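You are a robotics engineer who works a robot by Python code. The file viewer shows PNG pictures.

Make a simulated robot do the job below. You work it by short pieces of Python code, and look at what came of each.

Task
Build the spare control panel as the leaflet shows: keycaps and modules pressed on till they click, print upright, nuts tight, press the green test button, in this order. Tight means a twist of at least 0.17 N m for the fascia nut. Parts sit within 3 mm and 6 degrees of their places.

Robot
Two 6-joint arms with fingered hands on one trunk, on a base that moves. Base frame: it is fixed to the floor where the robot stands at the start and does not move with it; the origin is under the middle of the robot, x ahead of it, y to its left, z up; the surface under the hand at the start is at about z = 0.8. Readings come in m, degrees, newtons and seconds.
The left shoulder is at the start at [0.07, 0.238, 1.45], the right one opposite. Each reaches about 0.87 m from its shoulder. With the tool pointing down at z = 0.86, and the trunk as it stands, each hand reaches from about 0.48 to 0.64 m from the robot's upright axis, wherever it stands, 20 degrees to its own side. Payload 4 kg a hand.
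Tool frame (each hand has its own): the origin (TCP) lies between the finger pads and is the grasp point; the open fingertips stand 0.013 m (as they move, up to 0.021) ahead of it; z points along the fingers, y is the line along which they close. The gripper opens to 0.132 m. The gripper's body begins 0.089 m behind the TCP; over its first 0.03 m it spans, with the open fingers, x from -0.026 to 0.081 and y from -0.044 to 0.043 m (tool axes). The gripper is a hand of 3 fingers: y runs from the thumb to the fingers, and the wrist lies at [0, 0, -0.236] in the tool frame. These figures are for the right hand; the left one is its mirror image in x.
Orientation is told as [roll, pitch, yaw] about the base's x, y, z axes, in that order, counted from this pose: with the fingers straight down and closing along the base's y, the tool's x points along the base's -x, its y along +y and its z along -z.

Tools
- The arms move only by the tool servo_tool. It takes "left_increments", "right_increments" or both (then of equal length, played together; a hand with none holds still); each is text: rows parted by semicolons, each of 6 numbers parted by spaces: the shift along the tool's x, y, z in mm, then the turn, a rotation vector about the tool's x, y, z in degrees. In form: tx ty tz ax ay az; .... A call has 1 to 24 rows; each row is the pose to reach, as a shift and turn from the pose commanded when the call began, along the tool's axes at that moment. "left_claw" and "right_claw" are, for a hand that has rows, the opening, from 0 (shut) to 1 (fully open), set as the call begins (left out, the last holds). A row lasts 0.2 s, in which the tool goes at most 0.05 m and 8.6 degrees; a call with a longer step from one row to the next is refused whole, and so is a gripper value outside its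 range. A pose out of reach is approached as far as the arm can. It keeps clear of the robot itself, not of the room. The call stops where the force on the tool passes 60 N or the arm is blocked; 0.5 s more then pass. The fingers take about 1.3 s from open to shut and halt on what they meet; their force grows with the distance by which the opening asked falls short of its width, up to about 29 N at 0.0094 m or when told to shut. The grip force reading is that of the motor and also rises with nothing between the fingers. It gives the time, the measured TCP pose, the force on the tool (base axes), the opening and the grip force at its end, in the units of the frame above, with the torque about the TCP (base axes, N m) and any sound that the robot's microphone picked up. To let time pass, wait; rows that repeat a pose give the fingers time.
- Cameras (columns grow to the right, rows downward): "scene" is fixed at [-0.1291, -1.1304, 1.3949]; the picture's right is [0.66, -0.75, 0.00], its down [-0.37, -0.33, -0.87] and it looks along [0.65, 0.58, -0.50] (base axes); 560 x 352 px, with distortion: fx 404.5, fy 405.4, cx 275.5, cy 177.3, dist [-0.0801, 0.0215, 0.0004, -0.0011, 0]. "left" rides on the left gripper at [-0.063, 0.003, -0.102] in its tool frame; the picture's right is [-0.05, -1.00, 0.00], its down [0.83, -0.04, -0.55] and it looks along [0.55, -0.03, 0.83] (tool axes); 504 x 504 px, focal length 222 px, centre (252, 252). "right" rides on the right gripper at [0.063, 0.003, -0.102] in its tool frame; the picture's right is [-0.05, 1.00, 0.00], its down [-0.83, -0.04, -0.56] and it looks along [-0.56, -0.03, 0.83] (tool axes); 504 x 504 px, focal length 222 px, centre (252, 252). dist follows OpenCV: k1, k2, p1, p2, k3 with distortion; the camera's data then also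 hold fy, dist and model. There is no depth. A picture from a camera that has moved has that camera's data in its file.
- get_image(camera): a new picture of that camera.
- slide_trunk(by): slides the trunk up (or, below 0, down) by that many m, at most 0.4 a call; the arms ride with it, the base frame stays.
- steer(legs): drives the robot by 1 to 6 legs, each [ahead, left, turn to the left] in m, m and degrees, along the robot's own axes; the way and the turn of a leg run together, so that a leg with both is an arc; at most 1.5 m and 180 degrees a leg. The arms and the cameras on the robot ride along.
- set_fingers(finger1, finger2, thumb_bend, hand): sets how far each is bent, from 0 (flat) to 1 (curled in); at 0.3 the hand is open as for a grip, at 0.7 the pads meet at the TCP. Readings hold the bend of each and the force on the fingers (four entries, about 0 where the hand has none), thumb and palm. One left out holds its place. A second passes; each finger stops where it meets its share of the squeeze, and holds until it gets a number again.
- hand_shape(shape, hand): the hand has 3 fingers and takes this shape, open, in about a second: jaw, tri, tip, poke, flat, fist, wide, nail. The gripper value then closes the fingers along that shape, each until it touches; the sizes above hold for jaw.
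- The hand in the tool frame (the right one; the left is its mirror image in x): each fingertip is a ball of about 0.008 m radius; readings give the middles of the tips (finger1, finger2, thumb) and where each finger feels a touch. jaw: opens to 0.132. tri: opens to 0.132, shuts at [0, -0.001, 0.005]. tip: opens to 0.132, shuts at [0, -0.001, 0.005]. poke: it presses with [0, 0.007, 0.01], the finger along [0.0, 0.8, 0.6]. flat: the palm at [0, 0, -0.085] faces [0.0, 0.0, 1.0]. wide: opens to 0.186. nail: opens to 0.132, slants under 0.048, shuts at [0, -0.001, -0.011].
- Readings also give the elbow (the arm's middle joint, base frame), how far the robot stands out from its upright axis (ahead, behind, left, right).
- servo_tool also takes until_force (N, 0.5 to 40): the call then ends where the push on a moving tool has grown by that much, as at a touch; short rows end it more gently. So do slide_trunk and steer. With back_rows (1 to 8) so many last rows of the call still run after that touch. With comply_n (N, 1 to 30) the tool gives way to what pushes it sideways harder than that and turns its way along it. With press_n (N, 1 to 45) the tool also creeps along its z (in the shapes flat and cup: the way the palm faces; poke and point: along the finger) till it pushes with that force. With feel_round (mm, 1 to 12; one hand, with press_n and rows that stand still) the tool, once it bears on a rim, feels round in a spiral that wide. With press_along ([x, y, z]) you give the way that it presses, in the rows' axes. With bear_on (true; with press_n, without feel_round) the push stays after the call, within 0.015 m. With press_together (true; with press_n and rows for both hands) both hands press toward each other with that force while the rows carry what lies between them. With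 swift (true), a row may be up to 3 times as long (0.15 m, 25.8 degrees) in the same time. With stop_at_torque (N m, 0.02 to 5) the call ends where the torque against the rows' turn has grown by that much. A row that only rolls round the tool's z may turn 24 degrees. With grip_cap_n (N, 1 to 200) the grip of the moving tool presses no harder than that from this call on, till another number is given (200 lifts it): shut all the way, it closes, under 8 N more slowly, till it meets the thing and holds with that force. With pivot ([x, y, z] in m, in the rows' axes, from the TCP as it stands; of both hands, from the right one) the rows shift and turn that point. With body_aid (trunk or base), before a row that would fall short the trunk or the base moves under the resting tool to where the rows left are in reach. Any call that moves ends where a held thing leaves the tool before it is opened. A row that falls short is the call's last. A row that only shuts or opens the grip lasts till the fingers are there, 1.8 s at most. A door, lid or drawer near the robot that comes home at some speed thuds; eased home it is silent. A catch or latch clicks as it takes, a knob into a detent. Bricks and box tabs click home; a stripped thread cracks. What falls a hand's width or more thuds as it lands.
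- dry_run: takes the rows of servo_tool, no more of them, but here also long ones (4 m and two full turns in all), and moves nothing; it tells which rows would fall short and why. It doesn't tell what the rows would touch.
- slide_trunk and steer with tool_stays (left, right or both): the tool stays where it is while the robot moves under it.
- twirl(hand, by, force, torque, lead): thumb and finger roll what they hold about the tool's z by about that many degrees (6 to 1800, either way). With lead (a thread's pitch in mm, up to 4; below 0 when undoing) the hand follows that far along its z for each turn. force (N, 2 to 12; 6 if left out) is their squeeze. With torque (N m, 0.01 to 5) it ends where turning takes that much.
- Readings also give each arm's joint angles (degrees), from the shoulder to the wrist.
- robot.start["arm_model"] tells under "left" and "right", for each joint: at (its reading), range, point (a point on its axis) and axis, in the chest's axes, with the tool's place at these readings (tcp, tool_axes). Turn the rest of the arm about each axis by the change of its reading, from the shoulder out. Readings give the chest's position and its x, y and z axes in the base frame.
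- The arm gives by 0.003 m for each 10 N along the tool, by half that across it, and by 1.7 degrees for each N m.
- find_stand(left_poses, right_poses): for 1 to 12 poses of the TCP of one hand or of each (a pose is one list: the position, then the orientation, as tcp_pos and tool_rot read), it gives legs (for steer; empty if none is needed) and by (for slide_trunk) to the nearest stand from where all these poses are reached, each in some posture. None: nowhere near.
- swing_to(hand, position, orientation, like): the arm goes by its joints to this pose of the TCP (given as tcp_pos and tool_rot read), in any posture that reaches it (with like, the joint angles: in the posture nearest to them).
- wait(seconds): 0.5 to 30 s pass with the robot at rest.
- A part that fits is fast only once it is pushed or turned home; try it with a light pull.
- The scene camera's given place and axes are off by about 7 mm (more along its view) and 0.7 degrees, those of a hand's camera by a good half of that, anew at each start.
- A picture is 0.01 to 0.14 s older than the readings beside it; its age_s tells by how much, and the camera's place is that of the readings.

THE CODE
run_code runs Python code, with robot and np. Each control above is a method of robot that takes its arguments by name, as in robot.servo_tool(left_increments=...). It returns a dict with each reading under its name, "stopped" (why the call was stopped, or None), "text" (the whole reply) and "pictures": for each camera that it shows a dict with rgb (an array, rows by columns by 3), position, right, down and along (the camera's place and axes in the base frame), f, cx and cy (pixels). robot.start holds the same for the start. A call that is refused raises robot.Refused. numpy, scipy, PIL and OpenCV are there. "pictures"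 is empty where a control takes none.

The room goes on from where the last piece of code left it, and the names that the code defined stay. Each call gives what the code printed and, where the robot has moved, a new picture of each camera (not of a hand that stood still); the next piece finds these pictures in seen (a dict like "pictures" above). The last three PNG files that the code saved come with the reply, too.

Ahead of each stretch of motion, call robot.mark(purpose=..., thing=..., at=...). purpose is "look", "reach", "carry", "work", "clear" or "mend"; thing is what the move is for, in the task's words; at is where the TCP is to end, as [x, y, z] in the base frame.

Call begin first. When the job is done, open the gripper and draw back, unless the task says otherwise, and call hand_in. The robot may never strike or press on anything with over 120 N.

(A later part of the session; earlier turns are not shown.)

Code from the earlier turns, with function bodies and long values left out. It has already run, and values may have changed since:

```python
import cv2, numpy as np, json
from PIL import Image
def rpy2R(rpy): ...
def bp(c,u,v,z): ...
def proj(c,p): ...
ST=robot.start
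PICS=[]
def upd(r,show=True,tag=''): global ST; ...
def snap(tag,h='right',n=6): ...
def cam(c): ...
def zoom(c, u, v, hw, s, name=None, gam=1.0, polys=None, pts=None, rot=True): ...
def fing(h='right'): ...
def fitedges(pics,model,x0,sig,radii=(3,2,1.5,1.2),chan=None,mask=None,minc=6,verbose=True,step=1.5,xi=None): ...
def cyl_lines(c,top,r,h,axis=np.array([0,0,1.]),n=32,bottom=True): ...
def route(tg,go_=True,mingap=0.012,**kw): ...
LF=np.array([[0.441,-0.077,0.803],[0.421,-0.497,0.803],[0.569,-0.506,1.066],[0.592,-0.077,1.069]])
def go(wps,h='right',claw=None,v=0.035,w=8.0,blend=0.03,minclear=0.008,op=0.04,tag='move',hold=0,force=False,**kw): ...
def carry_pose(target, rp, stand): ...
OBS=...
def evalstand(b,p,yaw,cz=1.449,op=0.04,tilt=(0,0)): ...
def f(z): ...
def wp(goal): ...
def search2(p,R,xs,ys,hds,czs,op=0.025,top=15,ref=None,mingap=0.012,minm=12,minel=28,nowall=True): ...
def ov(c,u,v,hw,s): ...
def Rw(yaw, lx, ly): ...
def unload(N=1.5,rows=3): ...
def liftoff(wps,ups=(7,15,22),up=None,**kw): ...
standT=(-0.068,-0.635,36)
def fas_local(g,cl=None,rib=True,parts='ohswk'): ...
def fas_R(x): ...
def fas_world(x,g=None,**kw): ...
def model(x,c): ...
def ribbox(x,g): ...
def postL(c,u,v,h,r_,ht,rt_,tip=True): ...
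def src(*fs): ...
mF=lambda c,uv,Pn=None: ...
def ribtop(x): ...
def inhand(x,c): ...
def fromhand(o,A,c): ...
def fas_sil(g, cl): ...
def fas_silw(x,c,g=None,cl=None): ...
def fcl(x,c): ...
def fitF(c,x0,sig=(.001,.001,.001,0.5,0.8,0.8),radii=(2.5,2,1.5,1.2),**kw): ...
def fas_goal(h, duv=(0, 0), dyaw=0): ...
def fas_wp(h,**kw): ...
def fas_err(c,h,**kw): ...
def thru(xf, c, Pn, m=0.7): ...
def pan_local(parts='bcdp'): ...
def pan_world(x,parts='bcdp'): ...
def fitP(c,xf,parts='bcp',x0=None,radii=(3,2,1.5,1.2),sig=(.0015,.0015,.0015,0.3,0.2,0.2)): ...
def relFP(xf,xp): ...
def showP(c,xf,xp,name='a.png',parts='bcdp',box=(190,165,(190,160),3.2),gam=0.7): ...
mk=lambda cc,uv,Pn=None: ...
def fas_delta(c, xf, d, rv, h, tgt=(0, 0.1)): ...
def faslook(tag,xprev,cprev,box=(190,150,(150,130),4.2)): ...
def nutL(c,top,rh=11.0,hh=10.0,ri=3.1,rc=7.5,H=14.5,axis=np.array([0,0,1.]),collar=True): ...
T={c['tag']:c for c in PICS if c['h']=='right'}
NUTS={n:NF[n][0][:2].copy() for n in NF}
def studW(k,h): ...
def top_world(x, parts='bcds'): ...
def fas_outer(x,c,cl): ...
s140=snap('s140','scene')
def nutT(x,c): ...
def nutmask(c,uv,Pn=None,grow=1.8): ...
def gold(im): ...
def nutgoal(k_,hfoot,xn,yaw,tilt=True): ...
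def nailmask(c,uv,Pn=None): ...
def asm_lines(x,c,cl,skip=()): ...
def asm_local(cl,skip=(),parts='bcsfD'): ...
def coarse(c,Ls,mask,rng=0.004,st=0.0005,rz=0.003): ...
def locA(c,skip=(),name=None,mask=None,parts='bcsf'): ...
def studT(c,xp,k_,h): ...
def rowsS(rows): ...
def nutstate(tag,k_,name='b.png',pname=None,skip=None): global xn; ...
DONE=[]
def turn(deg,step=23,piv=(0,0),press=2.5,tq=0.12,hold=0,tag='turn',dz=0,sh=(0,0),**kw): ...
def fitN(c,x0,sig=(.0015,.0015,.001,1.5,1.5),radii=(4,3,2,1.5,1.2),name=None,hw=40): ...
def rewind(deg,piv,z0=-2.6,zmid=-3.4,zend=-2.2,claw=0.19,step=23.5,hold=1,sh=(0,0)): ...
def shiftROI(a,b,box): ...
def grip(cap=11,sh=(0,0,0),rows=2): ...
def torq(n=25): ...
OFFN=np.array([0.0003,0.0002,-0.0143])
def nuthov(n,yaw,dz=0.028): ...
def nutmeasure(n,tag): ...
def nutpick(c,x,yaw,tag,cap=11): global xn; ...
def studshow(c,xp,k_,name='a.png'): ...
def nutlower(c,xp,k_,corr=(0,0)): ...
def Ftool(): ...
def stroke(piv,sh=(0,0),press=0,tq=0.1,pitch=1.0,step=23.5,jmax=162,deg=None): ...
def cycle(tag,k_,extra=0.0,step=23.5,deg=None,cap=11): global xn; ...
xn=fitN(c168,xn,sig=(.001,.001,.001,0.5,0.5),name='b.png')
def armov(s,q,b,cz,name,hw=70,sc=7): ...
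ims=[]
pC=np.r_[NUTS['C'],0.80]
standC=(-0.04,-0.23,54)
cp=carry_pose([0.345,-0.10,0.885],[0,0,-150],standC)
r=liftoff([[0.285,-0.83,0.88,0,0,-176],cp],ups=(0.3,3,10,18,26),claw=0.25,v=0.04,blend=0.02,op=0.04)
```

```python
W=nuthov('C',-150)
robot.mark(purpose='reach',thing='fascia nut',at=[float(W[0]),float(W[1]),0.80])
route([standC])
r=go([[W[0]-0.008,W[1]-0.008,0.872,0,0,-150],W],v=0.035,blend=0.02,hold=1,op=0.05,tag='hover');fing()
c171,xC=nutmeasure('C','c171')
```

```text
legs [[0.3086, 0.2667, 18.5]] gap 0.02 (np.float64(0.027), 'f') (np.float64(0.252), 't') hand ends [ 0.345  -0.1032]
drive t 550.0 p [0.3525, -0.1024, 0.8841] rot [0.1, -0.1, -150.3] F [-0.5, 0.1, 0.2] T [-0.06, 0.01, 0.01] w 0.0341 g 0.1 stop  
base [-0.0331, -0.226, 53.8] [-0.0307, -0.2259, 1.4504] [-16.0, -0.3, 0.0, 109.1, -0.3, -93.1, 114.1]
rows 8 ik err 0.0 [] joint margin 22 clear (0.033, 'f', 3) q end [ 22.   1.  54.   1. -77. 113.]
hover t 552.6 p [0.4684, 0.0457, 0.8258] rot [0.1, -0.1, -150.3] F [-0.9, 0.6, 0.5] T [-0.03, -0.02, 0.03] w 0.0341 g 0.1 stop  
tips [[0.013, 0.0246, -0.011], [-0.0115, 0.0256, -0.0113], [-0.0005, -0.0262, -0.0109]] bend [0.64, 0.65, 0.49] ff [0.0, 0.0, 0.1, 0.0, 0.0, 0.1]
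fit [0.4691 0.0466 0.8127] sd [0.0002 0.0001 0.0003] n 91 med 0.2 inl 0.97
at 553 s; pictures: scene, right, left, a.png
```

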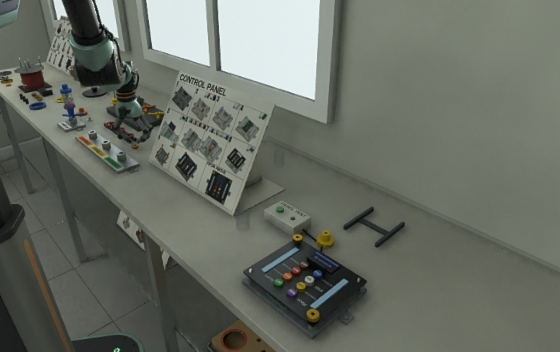

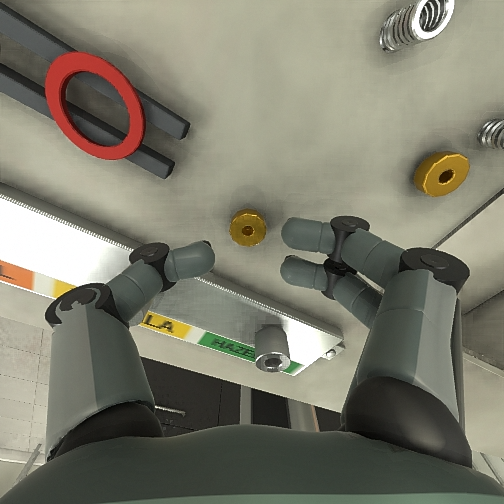

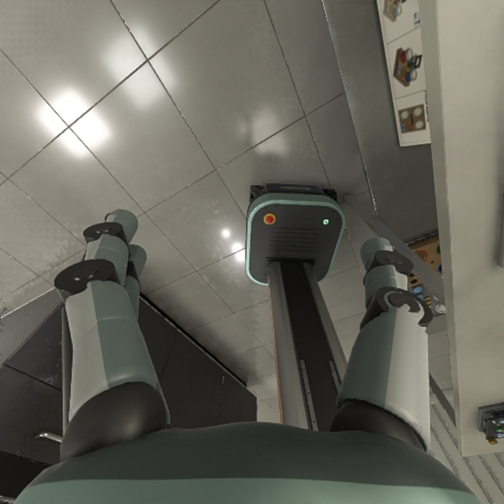

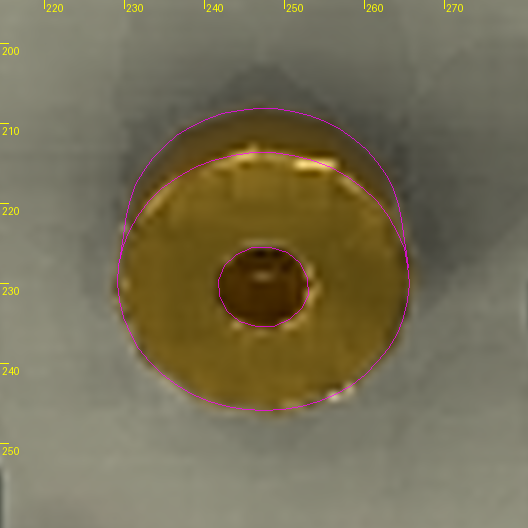

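```python
c172=nutpick(c171,xC,-150,'c172')
```

```text
down [ 0.8  -0.66 26.8   0.1   0.1  -0.3 ]
down t 553.5 p [0.4671, 0.0477, 0.7995] rot [0.1, 0.0, -149.8] F [0.2, 0.5, 0.2] T [-0.03, -0.03, 0.03] w 0.0341 g 0.0 stop  
nut [ -0.34   1.08 -13.78] [ 0.01 -0.16]
shift [-0.64  0.88  0.52]
close t 554.6 p [0.4674, 0.0465, 0.7996] rot [0.1, 0.1, -149.8] F [0.8, 0.4, 0.3] T [0.03, 0.05, 0.01] w 0.0149 g 2.2 stop  {'right_mean force': [-0.12, 0.0, 0.36], 'right_touch': [[0.0055, 0.0087, -0.01], [-0.0066, 0.008, -0.011], [0.0015, -0.0109, -0.0105]]}
tips [[0.012, 0.0138, -0.01], [-0.012, 0.0126, -0.0105], [0.0003, -0.0181, -0.0106]] bend [0.72, 0.72, 0.55] ff [1.2, 1.0, 0.1, 0.0, 2.0, 0.1]
nut [  0.32  -0.11 -13.9 ] [-0.16 -0.57]
at 555 s; pictures: scene, right, b.png
```

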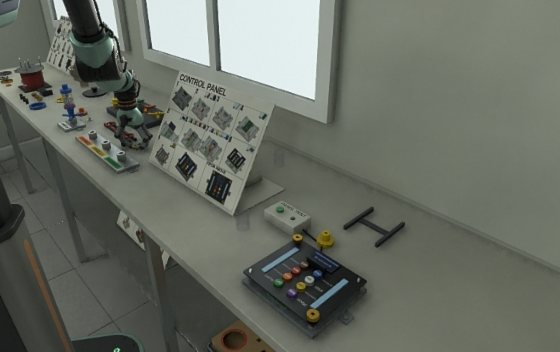

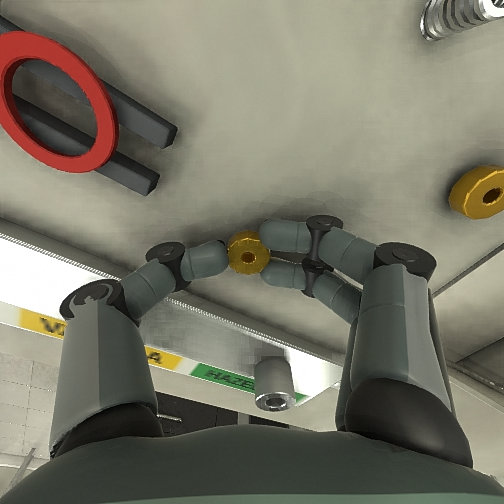

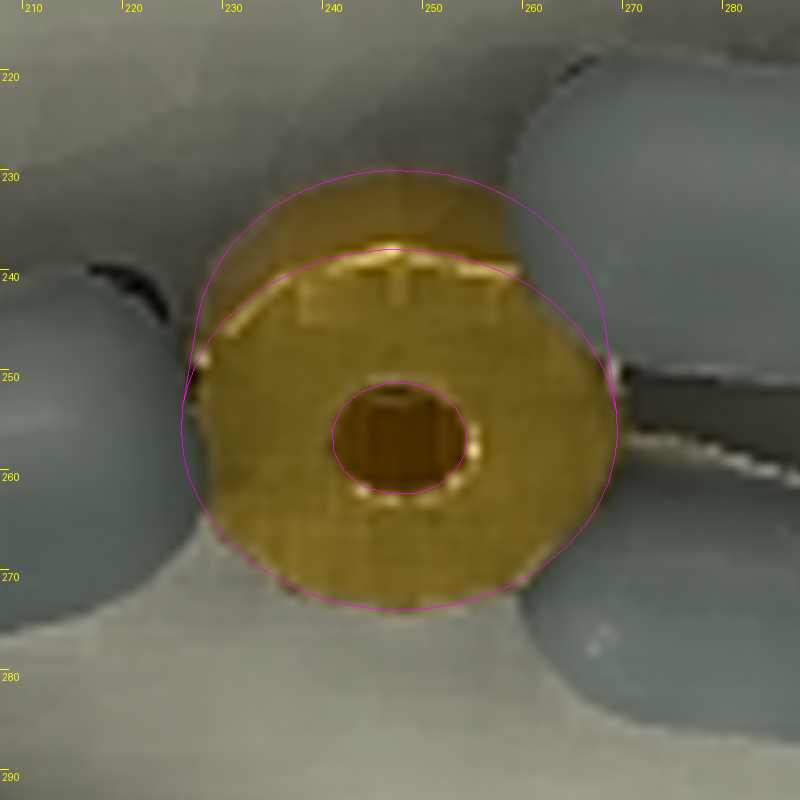

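```python
KK=(1,-1)
W=wp(nutgoal(KK,0.0395,np.r_[OFFN,0,0],108,False));print(W)
robot.mark(purpose='carry',thing='fascia nut',at=[float(W[0]),float(W[1]),0.836])
r=liftoff([[0.462,0.043,0.872,0,0,-135],[0.395,-0.01,0.888,0,0,-85],[0.355,-0.13,0.888,0,0,-15]],ups=(0,0.5,6,14,22,30),v=0.035,blend=0.02,op=0.03);fing()
route([standT],go_=False)
```

```text
[  0.4074  -0.8679   0.8509   0.       0.     108.    ]
rows 24 ik err 0.0 [] joint margin 20 clear (0.065, 'f', 16) q end [-19.   5. 112.   4. -93. -19.]
lift t 560.0 p [0.3558, -0.1302, 0.8885] rot [0.1, 0.2, -14.8] F [0.6, 0.6, -0.3] T [-0.01, 0.0, 0.0] w 0.0108 g 11.4 stop  {'right_touch': [[0.008, 0.0086, -0.0107], [-0.0081, 0.0072, -0.0108], [0.0002, -0.0105, -0.012]]}
tips [[0.0123, 0.0122, -0.0106], [-0.0126, 0.0119, -0.011], [-0.0002, -0.0175, -0.0126]] bend [0.73, 0.73, 0.55] ff [4.9, 5.1, 0.1, 0.0, 9.0, 0.0]
legs [[-0.3144, -0.2645, -17.8]] gap 0.014 (np.float64(0.027), 'f') (np.float64(0.252), 't') hand ends [ 0.3311 -0.661 ]
at 560 s; pictures: scene, right
```

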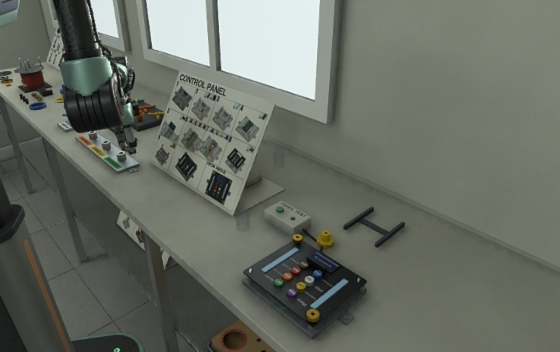

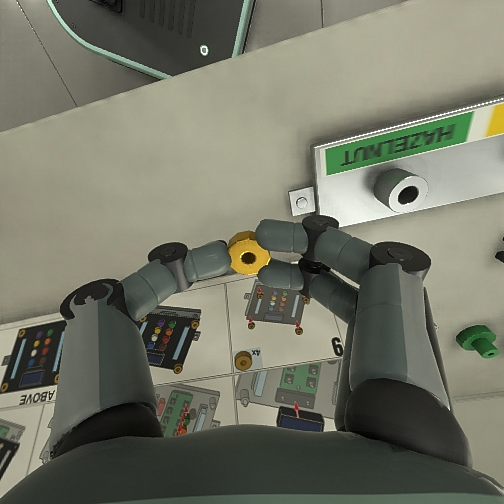

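```python
route([(-0.06,-0.43,45),standT],mingap=0.025)
W2=W.copy();W2[2]=0.870
r=go([W2,W],v=0.035,blend=0.012,hold=2,op=0.03,tag='hover');fing();print(ST['right_joint angles'])
c173,xp=nutstate('c173',KK,pname='c.png');studshow(c173,xp,KK)
```

```text
legs [[-0.1721, -0.1108, -8.8], [-0.1394, -0.1508, -9.0]] gap 0.033 (np.float64(0.034), 'f') (np.float64(0.252), 't') hand ends [ 0.3311 -0.661 ]
drive t 563.4 p [0.3289, -0.6605, 0.8882] rot [0.1, 0.2, -32.9] F [0.5, -0.5, 0.1] T [0.03, -0.02, -0.02] w 0.0108 g 11.2 stop  {'right_touch': [[0.0068, 0.0074, -0.0112], [-0.0084, 0.0075, -0.0115], [-0.0002, -0.0104, -0.0128]]}
base [-0.0693, -0.6338, 35.8] [-0.0696, -0.6329, 1.45] [-19.7, 4.8, 0.0, 112.7, 4.7, -92.8, -19.3]
rows 19 ik err 0.0 [] joint margin 15 clear (0.088, 'f', 0) q end [ -32.   47.   97.   45.  -63. -157.]
hover t 567.7 p [0.4076, -0.8668, 0.8501] rot [0.0, 0.1, 108.1] F [0.1, 0.8, -1.0] T [0.0, 0.01, 0.0] w 0.0105 g 11.4 stop  {'right_mean force': [0.35, 0.24, -0.79], 'right_touch': [[0.0068, 0.0071, -0.011], [-0.0088, 0.0071, -0.0112], [0.0005, -0.0095, -0.012]]}
tips [[0.0123, 0.0122, -0.0106], [-0.0126, 0.0119, -0.011], [-0.0002, -0.0175, -0.0126]] bend [0.73, 0.73, 0.55] ff [5.2, 5.4, 0.1, 0.0, 8.9, 0.1]
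[-32.8, 48.2, 0.0, 97.0, 45.1, -62.0, -156.2]
nut [ -0.2   -0.17 -13.77] [0.87 1.58]
panel [-0.77  0.63 -0.58] [ 0.04  0.57 -0.04]
stud tip in tool [ 0.69  1.33 10.91] nut top h (by size) 52.36 (by ray) 54.21 miss 1.53
at 568 s; pictures: scene, right, left, b.png, c.png, a.png
```

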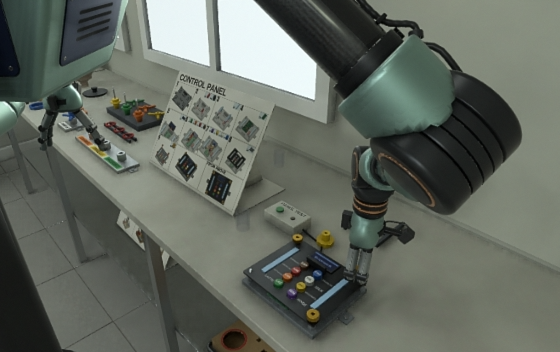

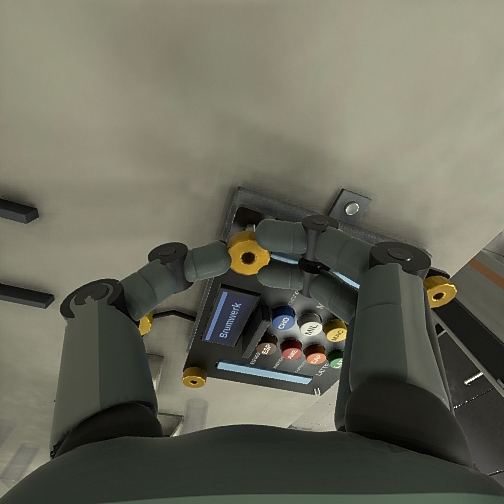

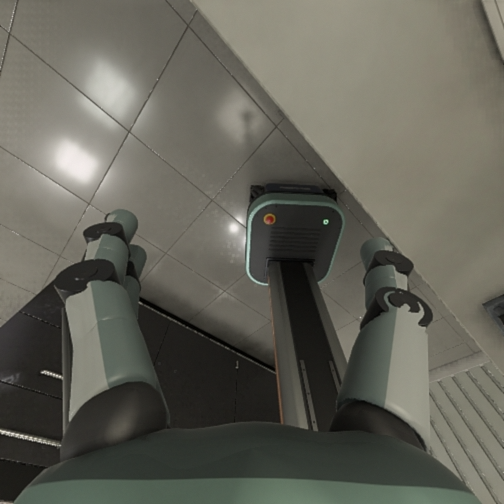

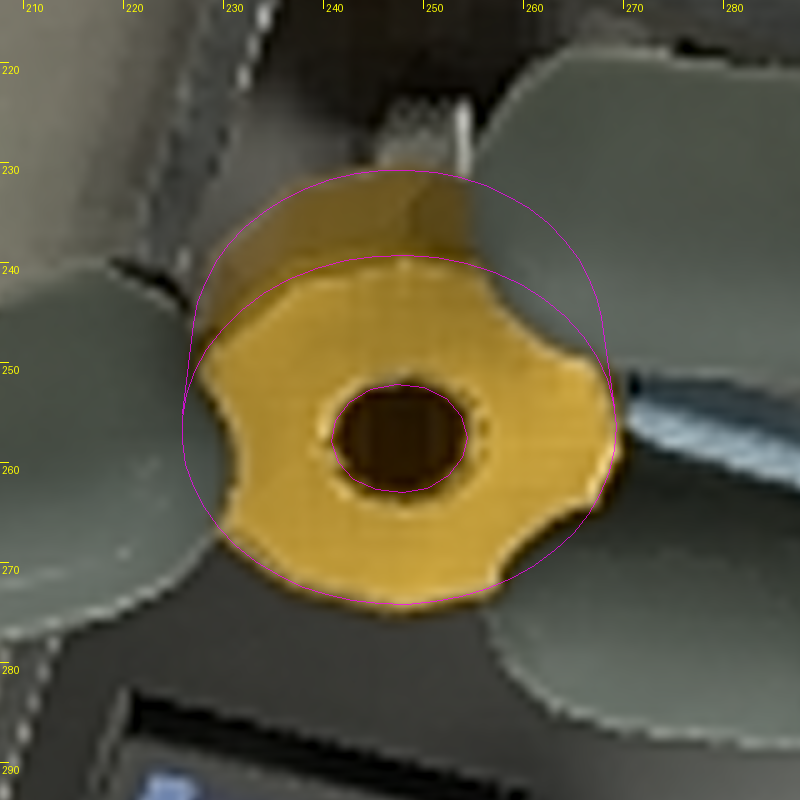

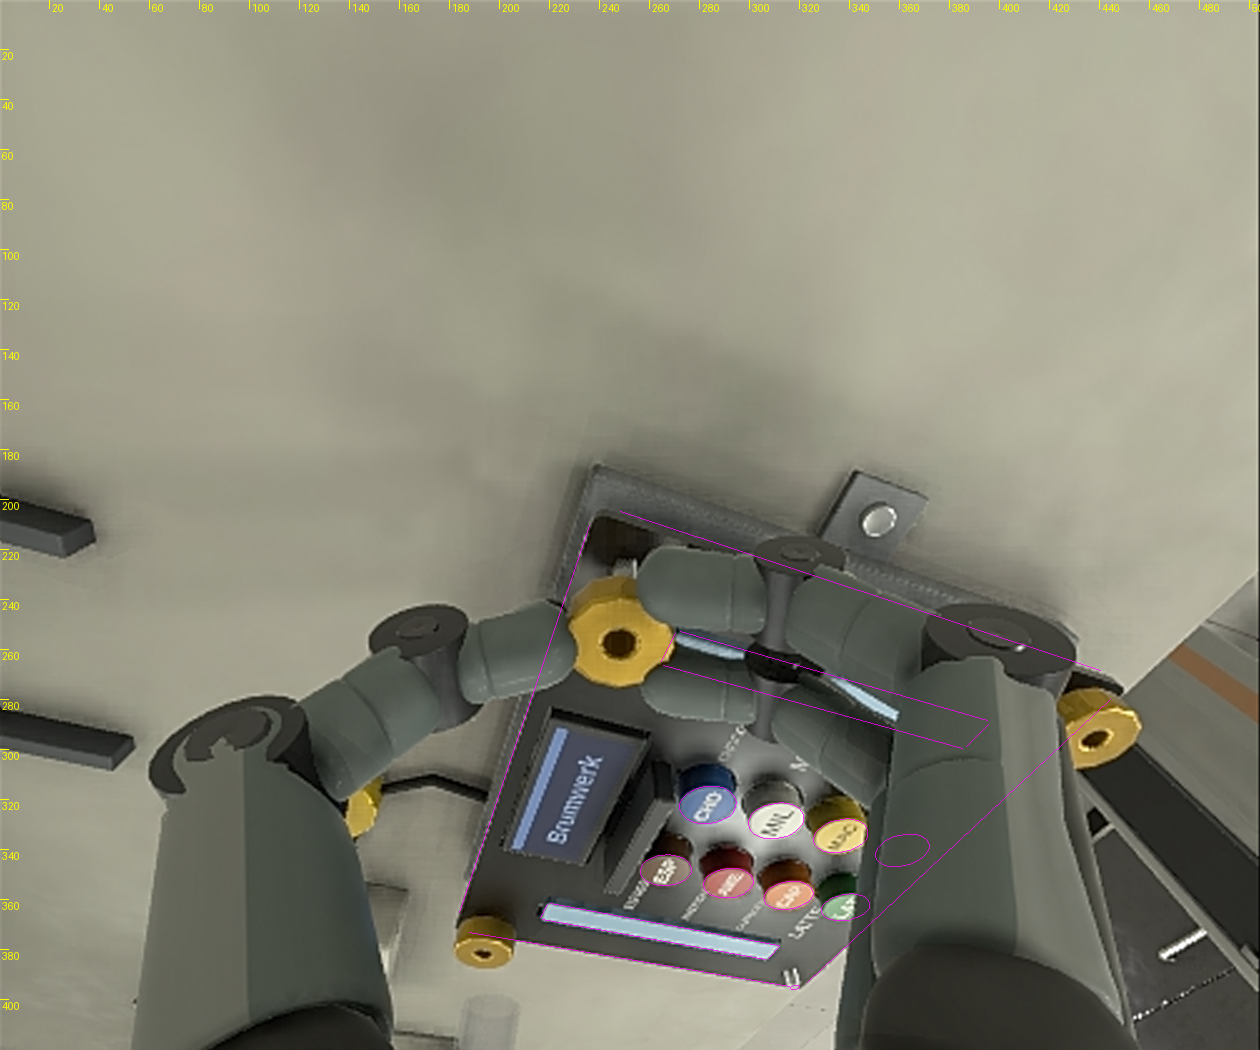

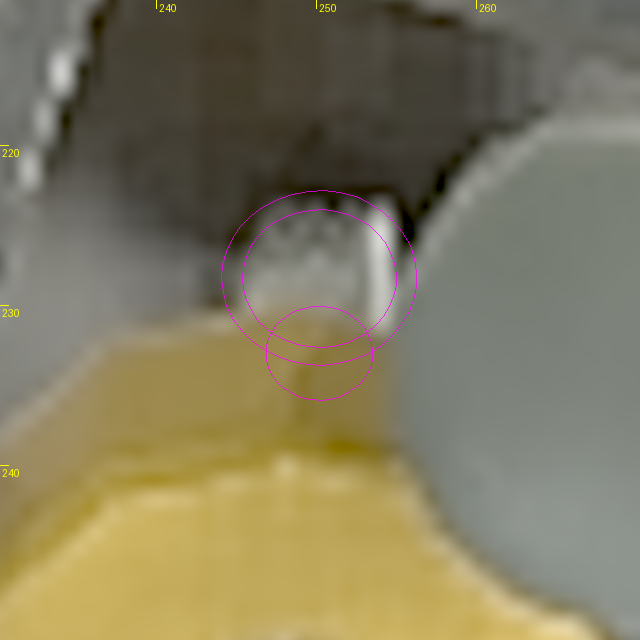

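```python
r=nutlower(c173,xp,KK,corr=(0,-0.1))
c174,xp=nutstate('c174',KK);print(Ftool().round(1))
```

```text
to tip [ 0.89  1.4  11.88]
lower t 569.7 p [0.4069, -0.8688, 0.8376] rot [0.0, 0.1, 108.2] F [0.8, 0.7, -2.3] T [-0.01, 0.02, 0.0] w 0.0104 g 10.7 stop stopped in row 7 (right hand): the force on the tool changed by as much as  {'right_touch': [[0.0074, 0.0083, -0.0103], [-0.0079, 0.0065, -0.011], [0.0012, -0.0115, -0.0117]]}
tips [[0.0123, 0.0122, -0.0106], [-0.0116, 0.0116, -0.0117], [-0.0002, -0.0175, -0.0126]] bend [0.73, 0.73, 0.55] ff [5.1, 5.1, 0.0, 0.0, 9.3, 0.0]
nut [  0.26  -0.39 -14.17] [1.58 3.4 ]
panel [-0.38 -0.65 -0.71] [ 0.14  0.52 -0.11]
stud tip in tool [ 0.29 -0.08 -1.62] nut top h (by size) 40.25 (by ray) 40.5 miss 0.37
[-0.4 -1.   2.3]
at 570 s; pictures: scene, right, b.png
```

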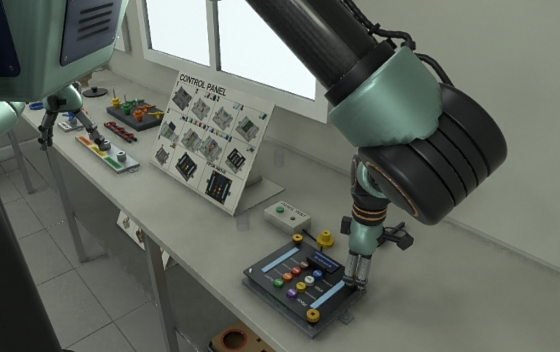

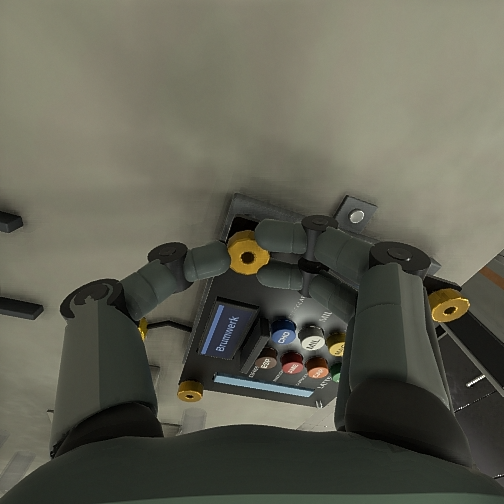

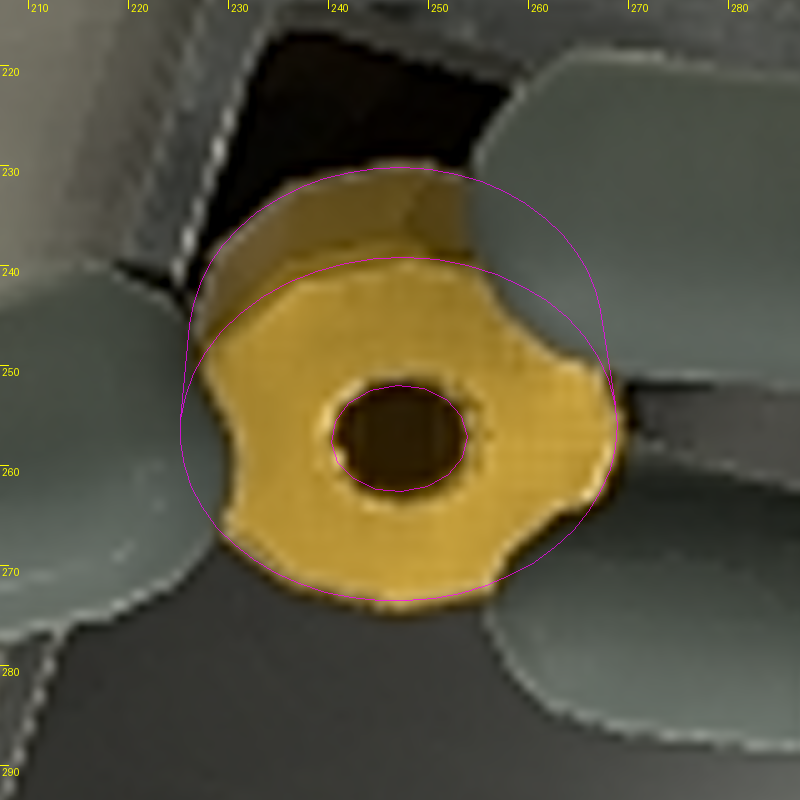

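```python
robot.mark(purpose='work',thing='fascia nut',at=[0.407,-0.868,0.832])
TURNED=[]
r=stroke((0.3,-0.3),press=2.5,tq=0.12)
c175=snap('c175');xn=fitN(c175,np.r_[xn[:3],0,0],sig=(.001,.001,.001,0.5,0.5))
if not r['stopped']:
    for i,t_ in enumerate(('c176','c177','c178')):
        r=cycle(t_,KK,extra=-0.8 if i==0 else 0)
        if r['stopped'] or r.get('heard'): break
```

```text
stroke t 574.0 p [0.4069, -0.867, 0.8359] rot [0.2, -0.1, 147.6] F [2.1, 1.9, 0.6] T [-0.07, 0.02, 0.02] w 0.0115 g 11.0 stop  {'right_touch': [[0.0072, 0.0079, -0.0116], [-0.0081, 0.0068, -0.0107], [-0.0001, -0.0105, -0.0121]]}
tips [[0.0123, 0.0122, -0.0106], [-0.0123, 0.0118, -0.0111], [-0.0002, -0.0175, -0.0126]] bend [0.73, 0.73, 0.55] ff [5.9, 5.0, 0.0, 0.0, 11.1, 0.0]
turned [320.] sum 320 F tool [ 0.8 -2.7 -0.6]
nut [  0.71  -0.2  -15.38] [0.19 0.48]
rewind t 577.6 p [0.4061, -0.8692, 0.8361] rot [0.2, -0.1, 110.8] F [-0.1, -0.1, 0.5] T [0.03, -0.01, 0.06] w 0.0259 g 0.1 stop  
tips [[0.0119, 0.0199, -0.0114], [-0.0122, 0.0207, -0.0111], [-0.0002, -0.0216, -0.0119]] bend [0.68, 0.68, 0.52] ff [0.1, 0.1, 0.0, 0.0, 0.1, 0.0]
j7 -161.4
nut [ -0.68  -0.79 -14.27] [0.46 2.91]
panel [-0.94  0.47 -0.98] [ 0.11  0.62 -0.01]
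stud tip in tool [-0.99 -0.8  -2.57] nut top h (by size) 39.4 (by ray) 39.11 miss 0.11
close t 578.4 p [0.4081, -0.8678, 0.8371] rot [0.2, -0.1, 110.7] F [-0.3, -0.1, 0.2] T [-0.01, -0.03, 0.0] w 0.0143 g 2.1 stop  {'right_touch': [[0.0067, 0.01, -0.0097], [-0.007, 0.0085, -0.0097], [-0.0002, -0.0104, -0.0116]]}
tips [[0.0123, 0.0147, -0.0099], [-0.0124, 0.0126, -0.0096], [0.0002, -0.0183, -0.0113]] bend [0.71, 0.72, 0.54] ff [1.1, 0.8, 0.0, 0.0, 0.7, 0.1]
nut [  1.34   0.39 -14.57] [0.18 0.62]
stroke t 581.8 p [0.4062, -0.8672, 0.8354] rot [0.3, -0.1, 147.2] F [1.3, 0.4, -0.4] T [-0.01, -0.01, 0.02] w 0.0114 g 7.4 stop  {'right_touch': [[0.0076, 0.0089, -0.0102], [-0.0089, 0.0064, -0.0104], [0.0004, -0.0105, -0.0119]]}
tips [[0.0119, 0.0131, -0.0103], [-0.012, 0.0124, -0.0104], [-0.0003, -0.0175, -0.0124]] bend [0.72, 0.73, 0.55] ff [5.8, 3.5, 0.0, 0.1, 8.6, 0.1]
turned [320. 324.] sum 644 F tool [ 0.9 -1.   0.4]
nut [  1.7    0.46 -15.51] [0.27 0.96]
rewind t 585.4 p [0.4088, -0.8657, 0.8384] rot [0.2, -0.1, 111.0] F [0.5, 0.3, -0.1] T [0.0, -0.01, 0.0] w 0.025 g 0.0 stop  
tips [[0.012, 0.0206, -0.0108], [-0.0125, 0.0206, -0.0106], [0.0003, -0.0225, -0.0124]] bend [0.68, 0.67, 0.51] ff [0.0, 0.1, 0.1, 0.1, 0.0, 0.0]
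j7 -161.4
nut [  1.56   0.61 -12.58] [-0.03  3.13]
panel [1.04 1.05 0.4 ] [0.14 0.63 0.  ]
stud tip in tool [ 1.48  0.86 -1.64] nut top h (by size) 38.63 (by ray) 38.67 miss 0.33
close t 586.3 p [0.4079, -0.8679, 0.8367] rot [0.1, 0.0, 110.9] F [-0.8, -0.9, 0.1] T [-0.02, -0.04, -0.01] w 0.0144 g 6.7 stop  {'right_touch': [[0.0074, 0.0093, -0.0107], [-0.0077, 0.0089, -0.0087], [0.0006, -0.0099, -0.0124]]}
tips [[0.0124, 0.014, -0.0115], [-0.0116, 0.0144, -0.0111], [0.0004, -0.0181, -0.0124]] bend [0.72, 0.72, 0.54] ff [0.9, 0.8, 0.0, 0.0, 1.1, 0.0]
nut [  0.63   0.08 -14.21] [-0.06  0.58]
stroke t 589.7 p [0.4072, -0.8668, 0.834] rot [-0.1, 0.1, 146.9] F [0.6, -0.3, -0.4] T [-0.02, 0.02, 0.0] w 0.0122 g 11.1 stop  {'right_touch': [[0.0078, 0.0072, -0.011], [-0.008, 0.0072, -0.0122], [-0.0002, -0.0098, -0.0122]]}
tips [[0.0119, 0.0114, -0.0119], [-0.0118, 0.0115, -0.012], [0.0004, -0.0173, -0.0122]] bend [0.73, 0.73, 0.55] ff [5.5, 4.6, 0.1, 0.0, 8.6, 0.0]
turned [320. 324. 324.] sum 968 F tool [ 0.7 -0.1  0.4]
nut [  0.91   0.37 -15.39] [-0.01  0.75]
rewind t 593.2 p [0.4078, -0.8673, 0.8358] rot [0.3, -0.1, 110.4] F [-0.3, -0.4, 0.5] T [-0.01, 0.0, 0.0] w 0.0251 g 0.0 stop  
tips [[0.0126, 0.0192, -0.0112], [-0.0122, 0.0192, -0.011], [0.0003, -0.0222, -0.012]] bend [0.68, 0.68, 0.51] ff [0.0, 0.0, 0.1, 0.1, 0.1, 0.1]
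j7 -161.5
nut [  0.4    1.07 -14.09] [-0.4   3.29]
panel [-0.91  1.   -0.78] [ 0.05  0.55 -0.08]
stud tip in tool [-0.31  1.38 -3.26] nut top h (by size) 38.53 (by ray) 37.62 miss 0.45
close t 594.5 p [0.4062, -0.8678, 0.8366] rot [0.3, -0.2, 110.1] F [0.1, 0.8, 0.4] T [0.0, 0.06, -0.01] w 0.0139 g 11.4 stop  {'right_touch': [[0.0069, 0.0081, -0.0065], [-0.0066, 0.0094, -0.0047], [0.0, -0.0105, -0.0135]]}
tips [[0.0121, 0.0131, -0.0105], [-0.0119, 0.0141, -0.0113], [-0.0002, -0.0172, -0.0131]] bend [0.72, 0.72, 0.54] ff [3.6, 4.4, 0.0, 0.1, 7.5, 0.0]
nut [  0.62  -0.08 -14.46] [0.28 0.56]
stroke t 597.8 p [0.4063, -0.8679, 0.8362] rot [0.4, 0.2, 147.2] F [0.5, -0.3, 0.1] T [-0.05, 0.0, 0.01] w 0.0122 g 7.8 stop  {'right_touch': [[0.0072, 0.0075, -0.0057], [-0.0065, 0.0083, -0.0054], [-0.0001, -0.0112, -0.0123]]}
tips [[0.0121, 0.0131, -0.0105], [-0.0119, 0.0141, -0.0113], [-0.0001, -0.0166, -0.0125]] bend [0.72, 0.72, 0.55] ff [6.8, 5.9, 0.0, 0.0, 9.9, 0.1]
turned [320. 324. 324. 323.] sum 1291 F tool [ 0.6 -0.  -0.1]
nut [  0.7   -0.21 -14.52] [0.51 1.26]
at 598 s; pictures: scene, right, b.png, a.png
```

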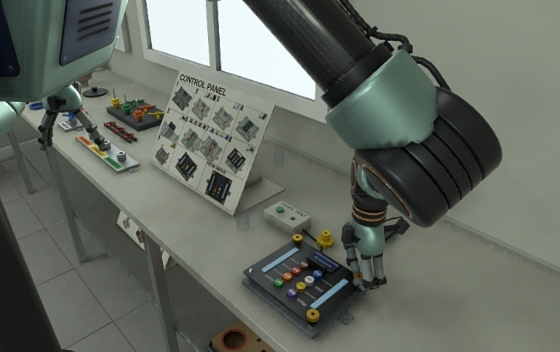

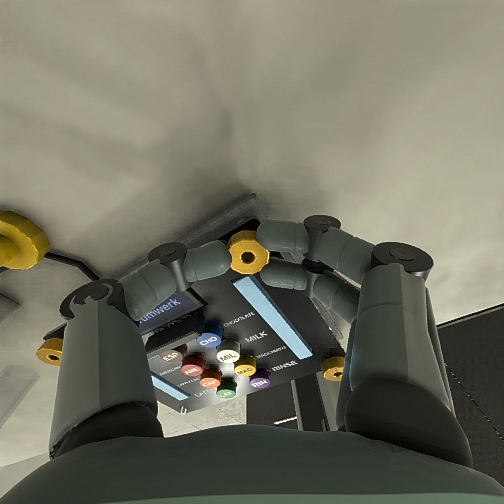

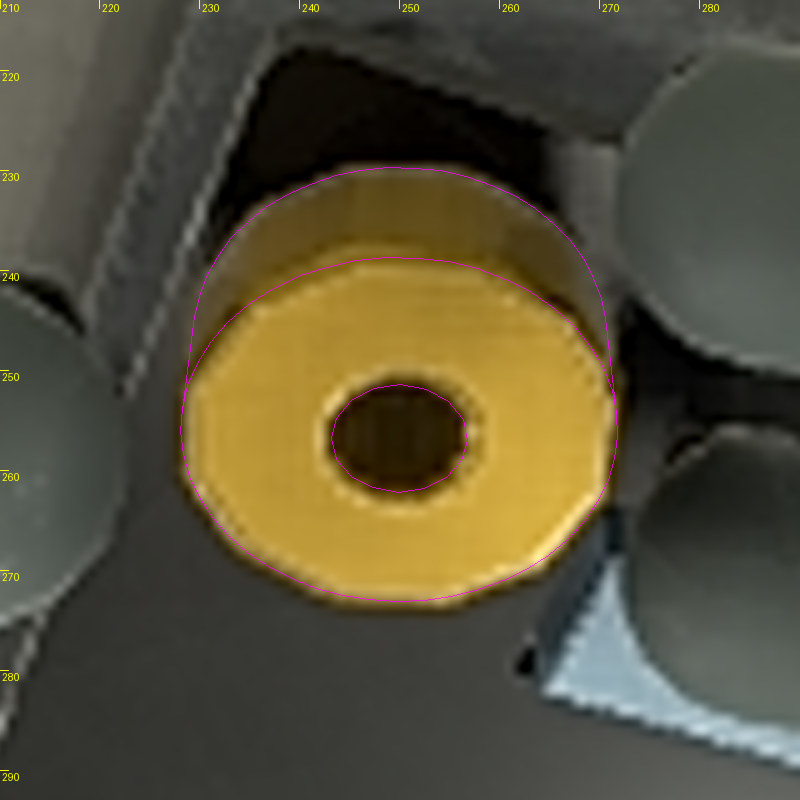

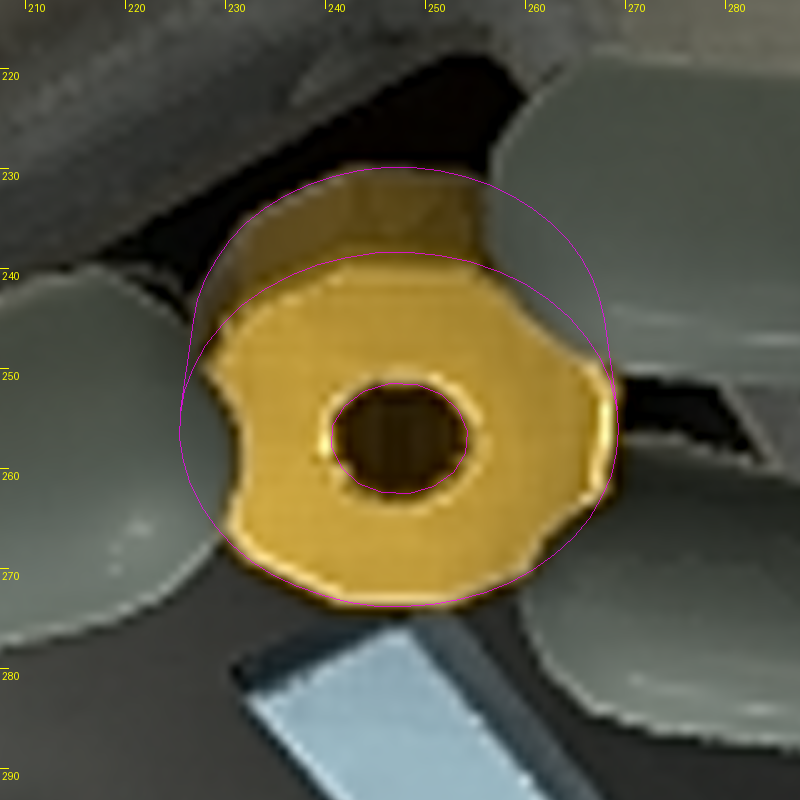

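```python
OFFN[2]=-0.0146
r=cycle('c179',KK,deg=1512-sum(TURNED));print(r['stopped'])
```

```text
rewind t 601.3 p [0.4081, -0.8682, 0.8356] rot [0.3, 0.1, 110.7] F [-0.2, 0.1, -0.3] T [0.02, 0.03, -0.02] w 0.0245 g 0.2 stop  
tips [[0.0123, 0.0195, -0.0111], [-0.0112, 0.0208, -0.0104], [0.0002, -0.0211, -0.0126]] bend [0.68, 0.68, 0.52] ff [0.0, 0.0, 0.0, 0.0, 0.0, 0.1]
j7 -161.7
nut [ -0.39   0.38 -13.35] [-0.28  0.45]
panel [-0.5   1.34 -0.84] [ 0.25  0.43 -0.15]
stud tip in tool [-1.58  0.48 -3.67] nut top h (by size) 37.38 (by ray) 35.78 miss 0.25
close t 602.1 p [0.4052, -0.8691, 0.8351] rot [0.4, 0.0, 110.4] F [-1.3, -0.3, 1.1] T [0.04, -0.03, 0.01] w 0.013 g 4.2 stop  {'right_touch': [[0.007, 0.0065, -0.0095], [-0.0057, 0.0075, -0.0105], [-0.0014, -0.0127, -0.0111]]}
tips [[0.0125, 0.0133, -0.0098], [-0.0123, 0.0123, -0.0097], [0.0004, -0.0194, -0.012]] bend [0.72, 0.72, 0.53] ff [1.0, 1.3, 0.1, 0.0, 0.6, 0.1]
nut [  0.64  -0.89 -14.58] [0.   0.62]
stroke t 604.6 p [0.4067, -0.8691, 0.8347] rot [0.1, -0.3, -111.0] F [-1.6, 0.6, -0.7] T [0.01, 0.02, 0.1] w 0.0102 g 7.9 stop  {'right_touch': [[0.0084, 0.0066, -0.011], [-0.0069, 0.0073, -0.0113], [0.0009, -0.0119, -0.0123]]}
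tips [[0.0126, 0.0112, -0.0115], [-0.0117, 0.0114, -0.0104], [0.0002, -0.0164, -0.0128]] bend [0.73, 0.73, 0.54] ff [6.2, 4.8, 0.1, 0.0, 9.8, 0.0]
turned [320. 324. 324. 323. 221.] sum 1512 F tool [-0.  -1.7  0.7]
nut [  0.85  -0.65 -14.71] [0.   0.51]
None
at 605 s; pictures: scene, right, b.png, a.png
```

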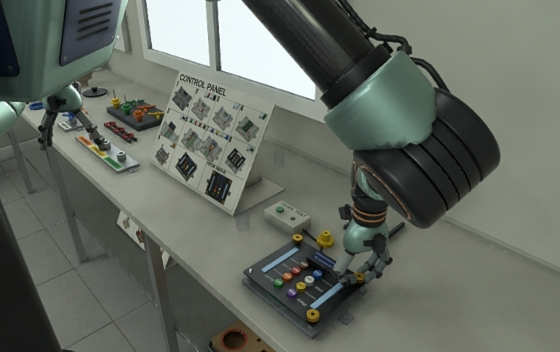

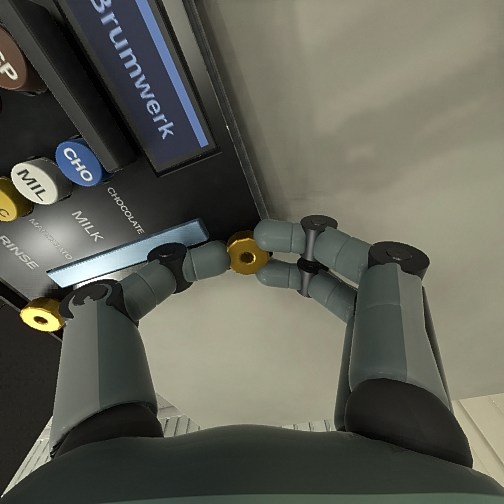

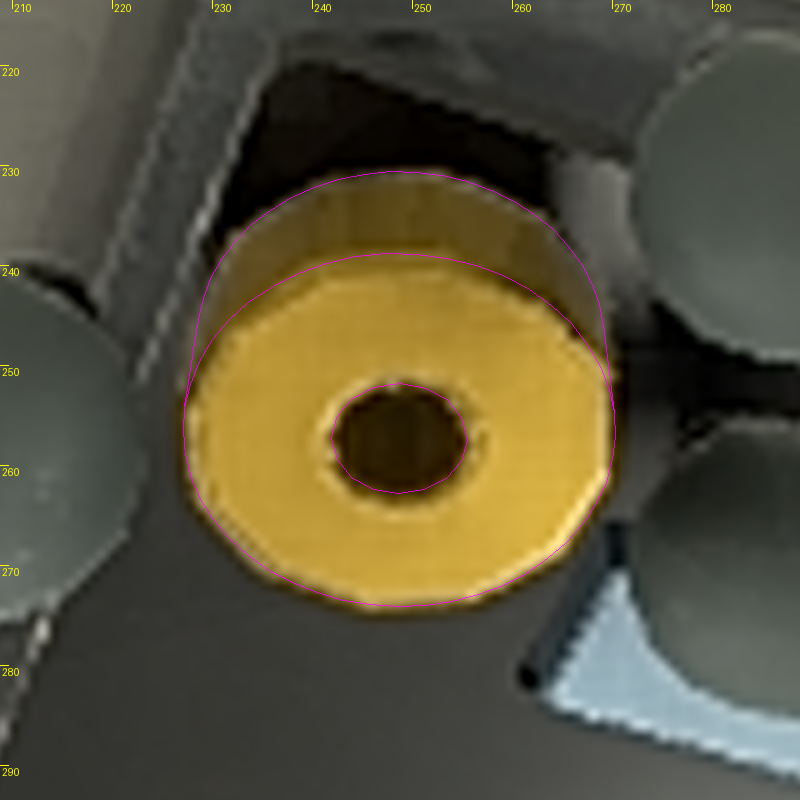

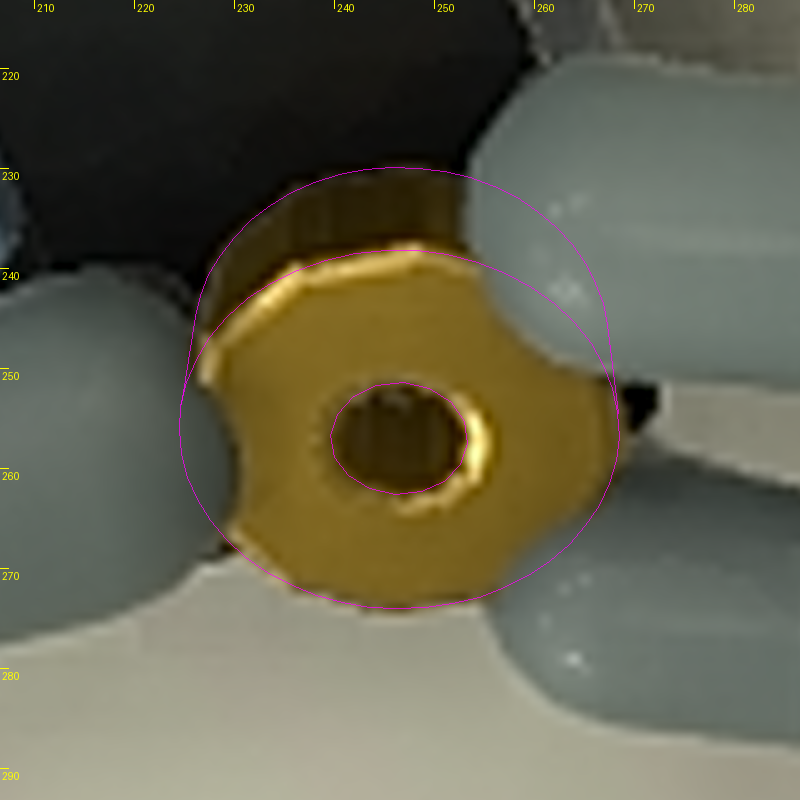

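```python
r=grip(26,rows=2);T0=ST['right_wrist_torque'][2]
r=turn(48,2.0,(0.6,-0.4),press=0,tq=round(max(0.05,0.25-T0),3));print(r['stopped'])
v=[r['right_wrist_torque'][2]]
q=robot.wait(seconds=0.5);upd(q,False);v.append(q['right_wrist_torque'][2]);print(v,q['right_mean force'],q.get('heard'))
c180,xp=nutstate('c180',KK)
```

```text
close t 605.1 p [0.4067, -0.869, 0.8344] rot [0.0, -0.2, -110.9] F [-0.2, 0.5, 0.1] T [-0.02, -0.03, 0.03] w 0.0098 g 17.8 stop  {'right_mean force': [-0.71, 0.56, 0.2], 'right_touch': [[0.0084, 0.0064, -0.0111], [-0.0083, 0.0061, -0.0111], [0.0002, -0.0111, -0.0127]]}
tips [[0.0126, 0.0112, -0.0115], [-0.0117, 0.0114, -0.0104], [0.0002, -0.0164, -0.0128]] bend [0.73, 0.73, 0.54] ff [9.8, 7.9, 0.1, 0.0, 15.1, 0.1]
turn t 614.3 p [0.4066, -0.8688, 0.8346] rot [0.1, -0.1, -158.0] F [0.9, 0.1, 0.2] T [-0.04, -0.02, 0.22] w 0.0084 g 25.8 stop stopped in row 24 (right hand): the torque grew by the amount asked; the co {'right_touch': [[0.0079, 0.0077, -0.0109], [-0.0091, 0.007, -0.0104], [0.0011, -0.0115, -0.0119]]}
tips [[0.0126, 0.0103, -0.0109], [-0.0117, 0.0114, -0.0104], [0.0002, -0.0164, -0.0128]] bend [0.74, 0.73, 0.55] ff [19.0, 14.5, 0.0, 0.0, 25.2, 0.1]
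j7 106.9
stopped in row 24 (right hand): the torque grew by the amount asked; the commanded pose is now the measured one
[0.22, 0.23] [1.1, 0.45, 0.97] None
nut [  0.65  -0.41 -15.13] [-0.08  0.81]
panel [-2.82 -0.22  0.89] [ 0.12 -0.29  0.03]
stud tip in tool [-1.61 -1.12 -7.22] nut top h (by size) 35.61 (by ray) 32.33 miss 0.54
at 615 s; pictures: scene, right, b.png
```

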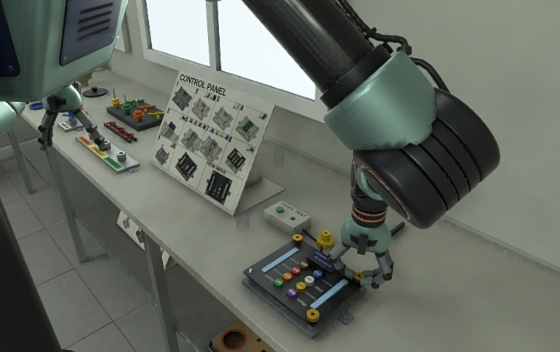

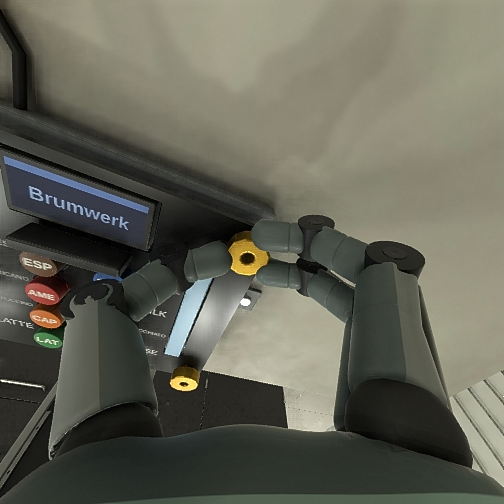

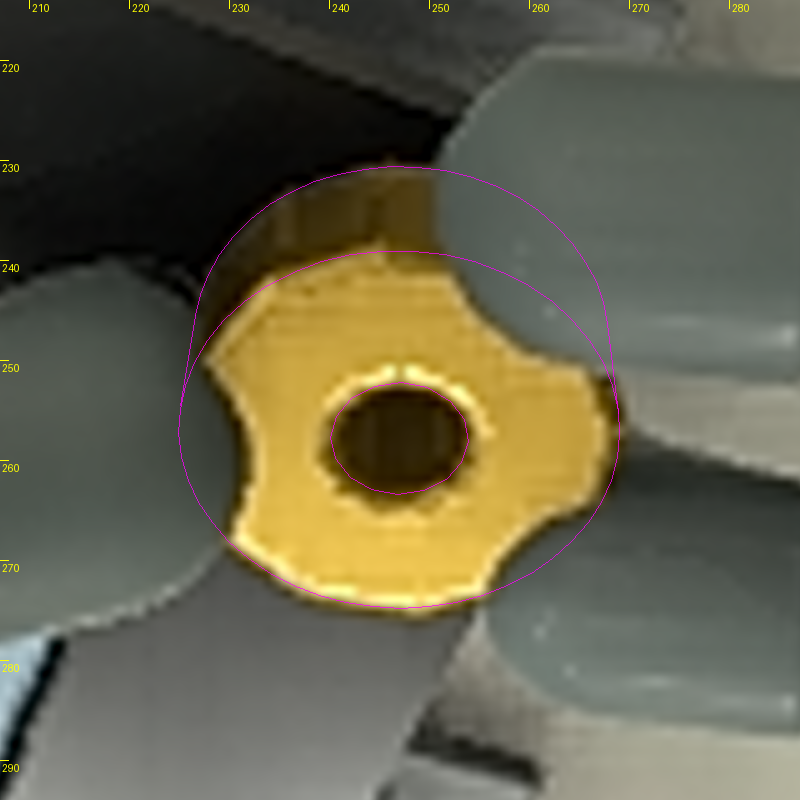

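```python
r=turn(2.2,2.2,(0.6,-0.4),press=0,tq=0,hold=2);print(r.get('heard'))
DONE.append(KK)
# spring beside the last nut, and the leaflet's left edge
c_=c171;print([bp(cam(c_),u,v,z).round(4) for (u,v),z in (((446,174),0.8136),)])
x=fitedges([c171],lambda x,c:nutL(c,x,11.03,8.2,3.45,collar=False),np.r_[NUTS['D'],0.8127],[.004,.004,.0003],radii=(5,4,3,2,1.5,1.2));print(x-xC,NUTS['D']-NUTS['C'])
ims=[]
for t_,c_ in (('c171',c171),('nb',T['near_bar2b']),('n2',T['near_bar2']),('c83',T['c83']),('c82',T['c82']),('c41',T['c41'])):
    P=np.array([0.574,-0.040,0.815]);uv=proj(cam(c_),P)[0];hw=0.045*222/((P-cam(c_)['position'])@cam(c_)['along'])
    ims.append(np.array(zoom(c_,uv[0],uv[1],hw,200/hw+1e-6,polys=cyl_lines(c_,np.array([0.574,-0.040,0.826]),0.0065,0.025)+cyl_lines(c_,np.r_[NUTS['D'],0.8136],0.011,0.008),rot=False))[:400,:400])
Image.fromarray(np.vstack([np.hstack(ims[:3]),np.hstack(ims[3:])])).save('a.png')
```

```text
turn t 615.4 p [0.4067, -0.8687, 0.8346] rot [0.2, -0.2, -160.0] F [0.8, 0.3, -0.6] T [-0.03, -0.03, 0.25] w 0.0084 g 26.3 stop  {'right_mean force': [0.99, -0.34, 0.22], 'right_touch': [[0.0077, 0.0078, -0.0107], [-0.0086, 0.0069, -0.011], [0.0009, -0.0109, -0.0122]]}
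tips [[0.0126, 0.0103, -0.0109], [-0.0117, 0.0114, -0.0104], [0.0002, -0.0164, -0.0128]] bend [0.74, 0.73, 0.55] ff [19.4, 14.9, 0.0, 0.1, 25.5, 0.1]
j7 108.9
None
[array([ 0.5455, -0.0317,  0.8136])]
fit [ 0.5448 -0.0334  0.8124] sd [0.     0.0002 0.0002] n 98 med 0.18 inl 0.98
[ 0.0757 -0.08   -0.0003] [ 0.0756 -0.0794]
at 615 s; pictures: scene, a.png
```

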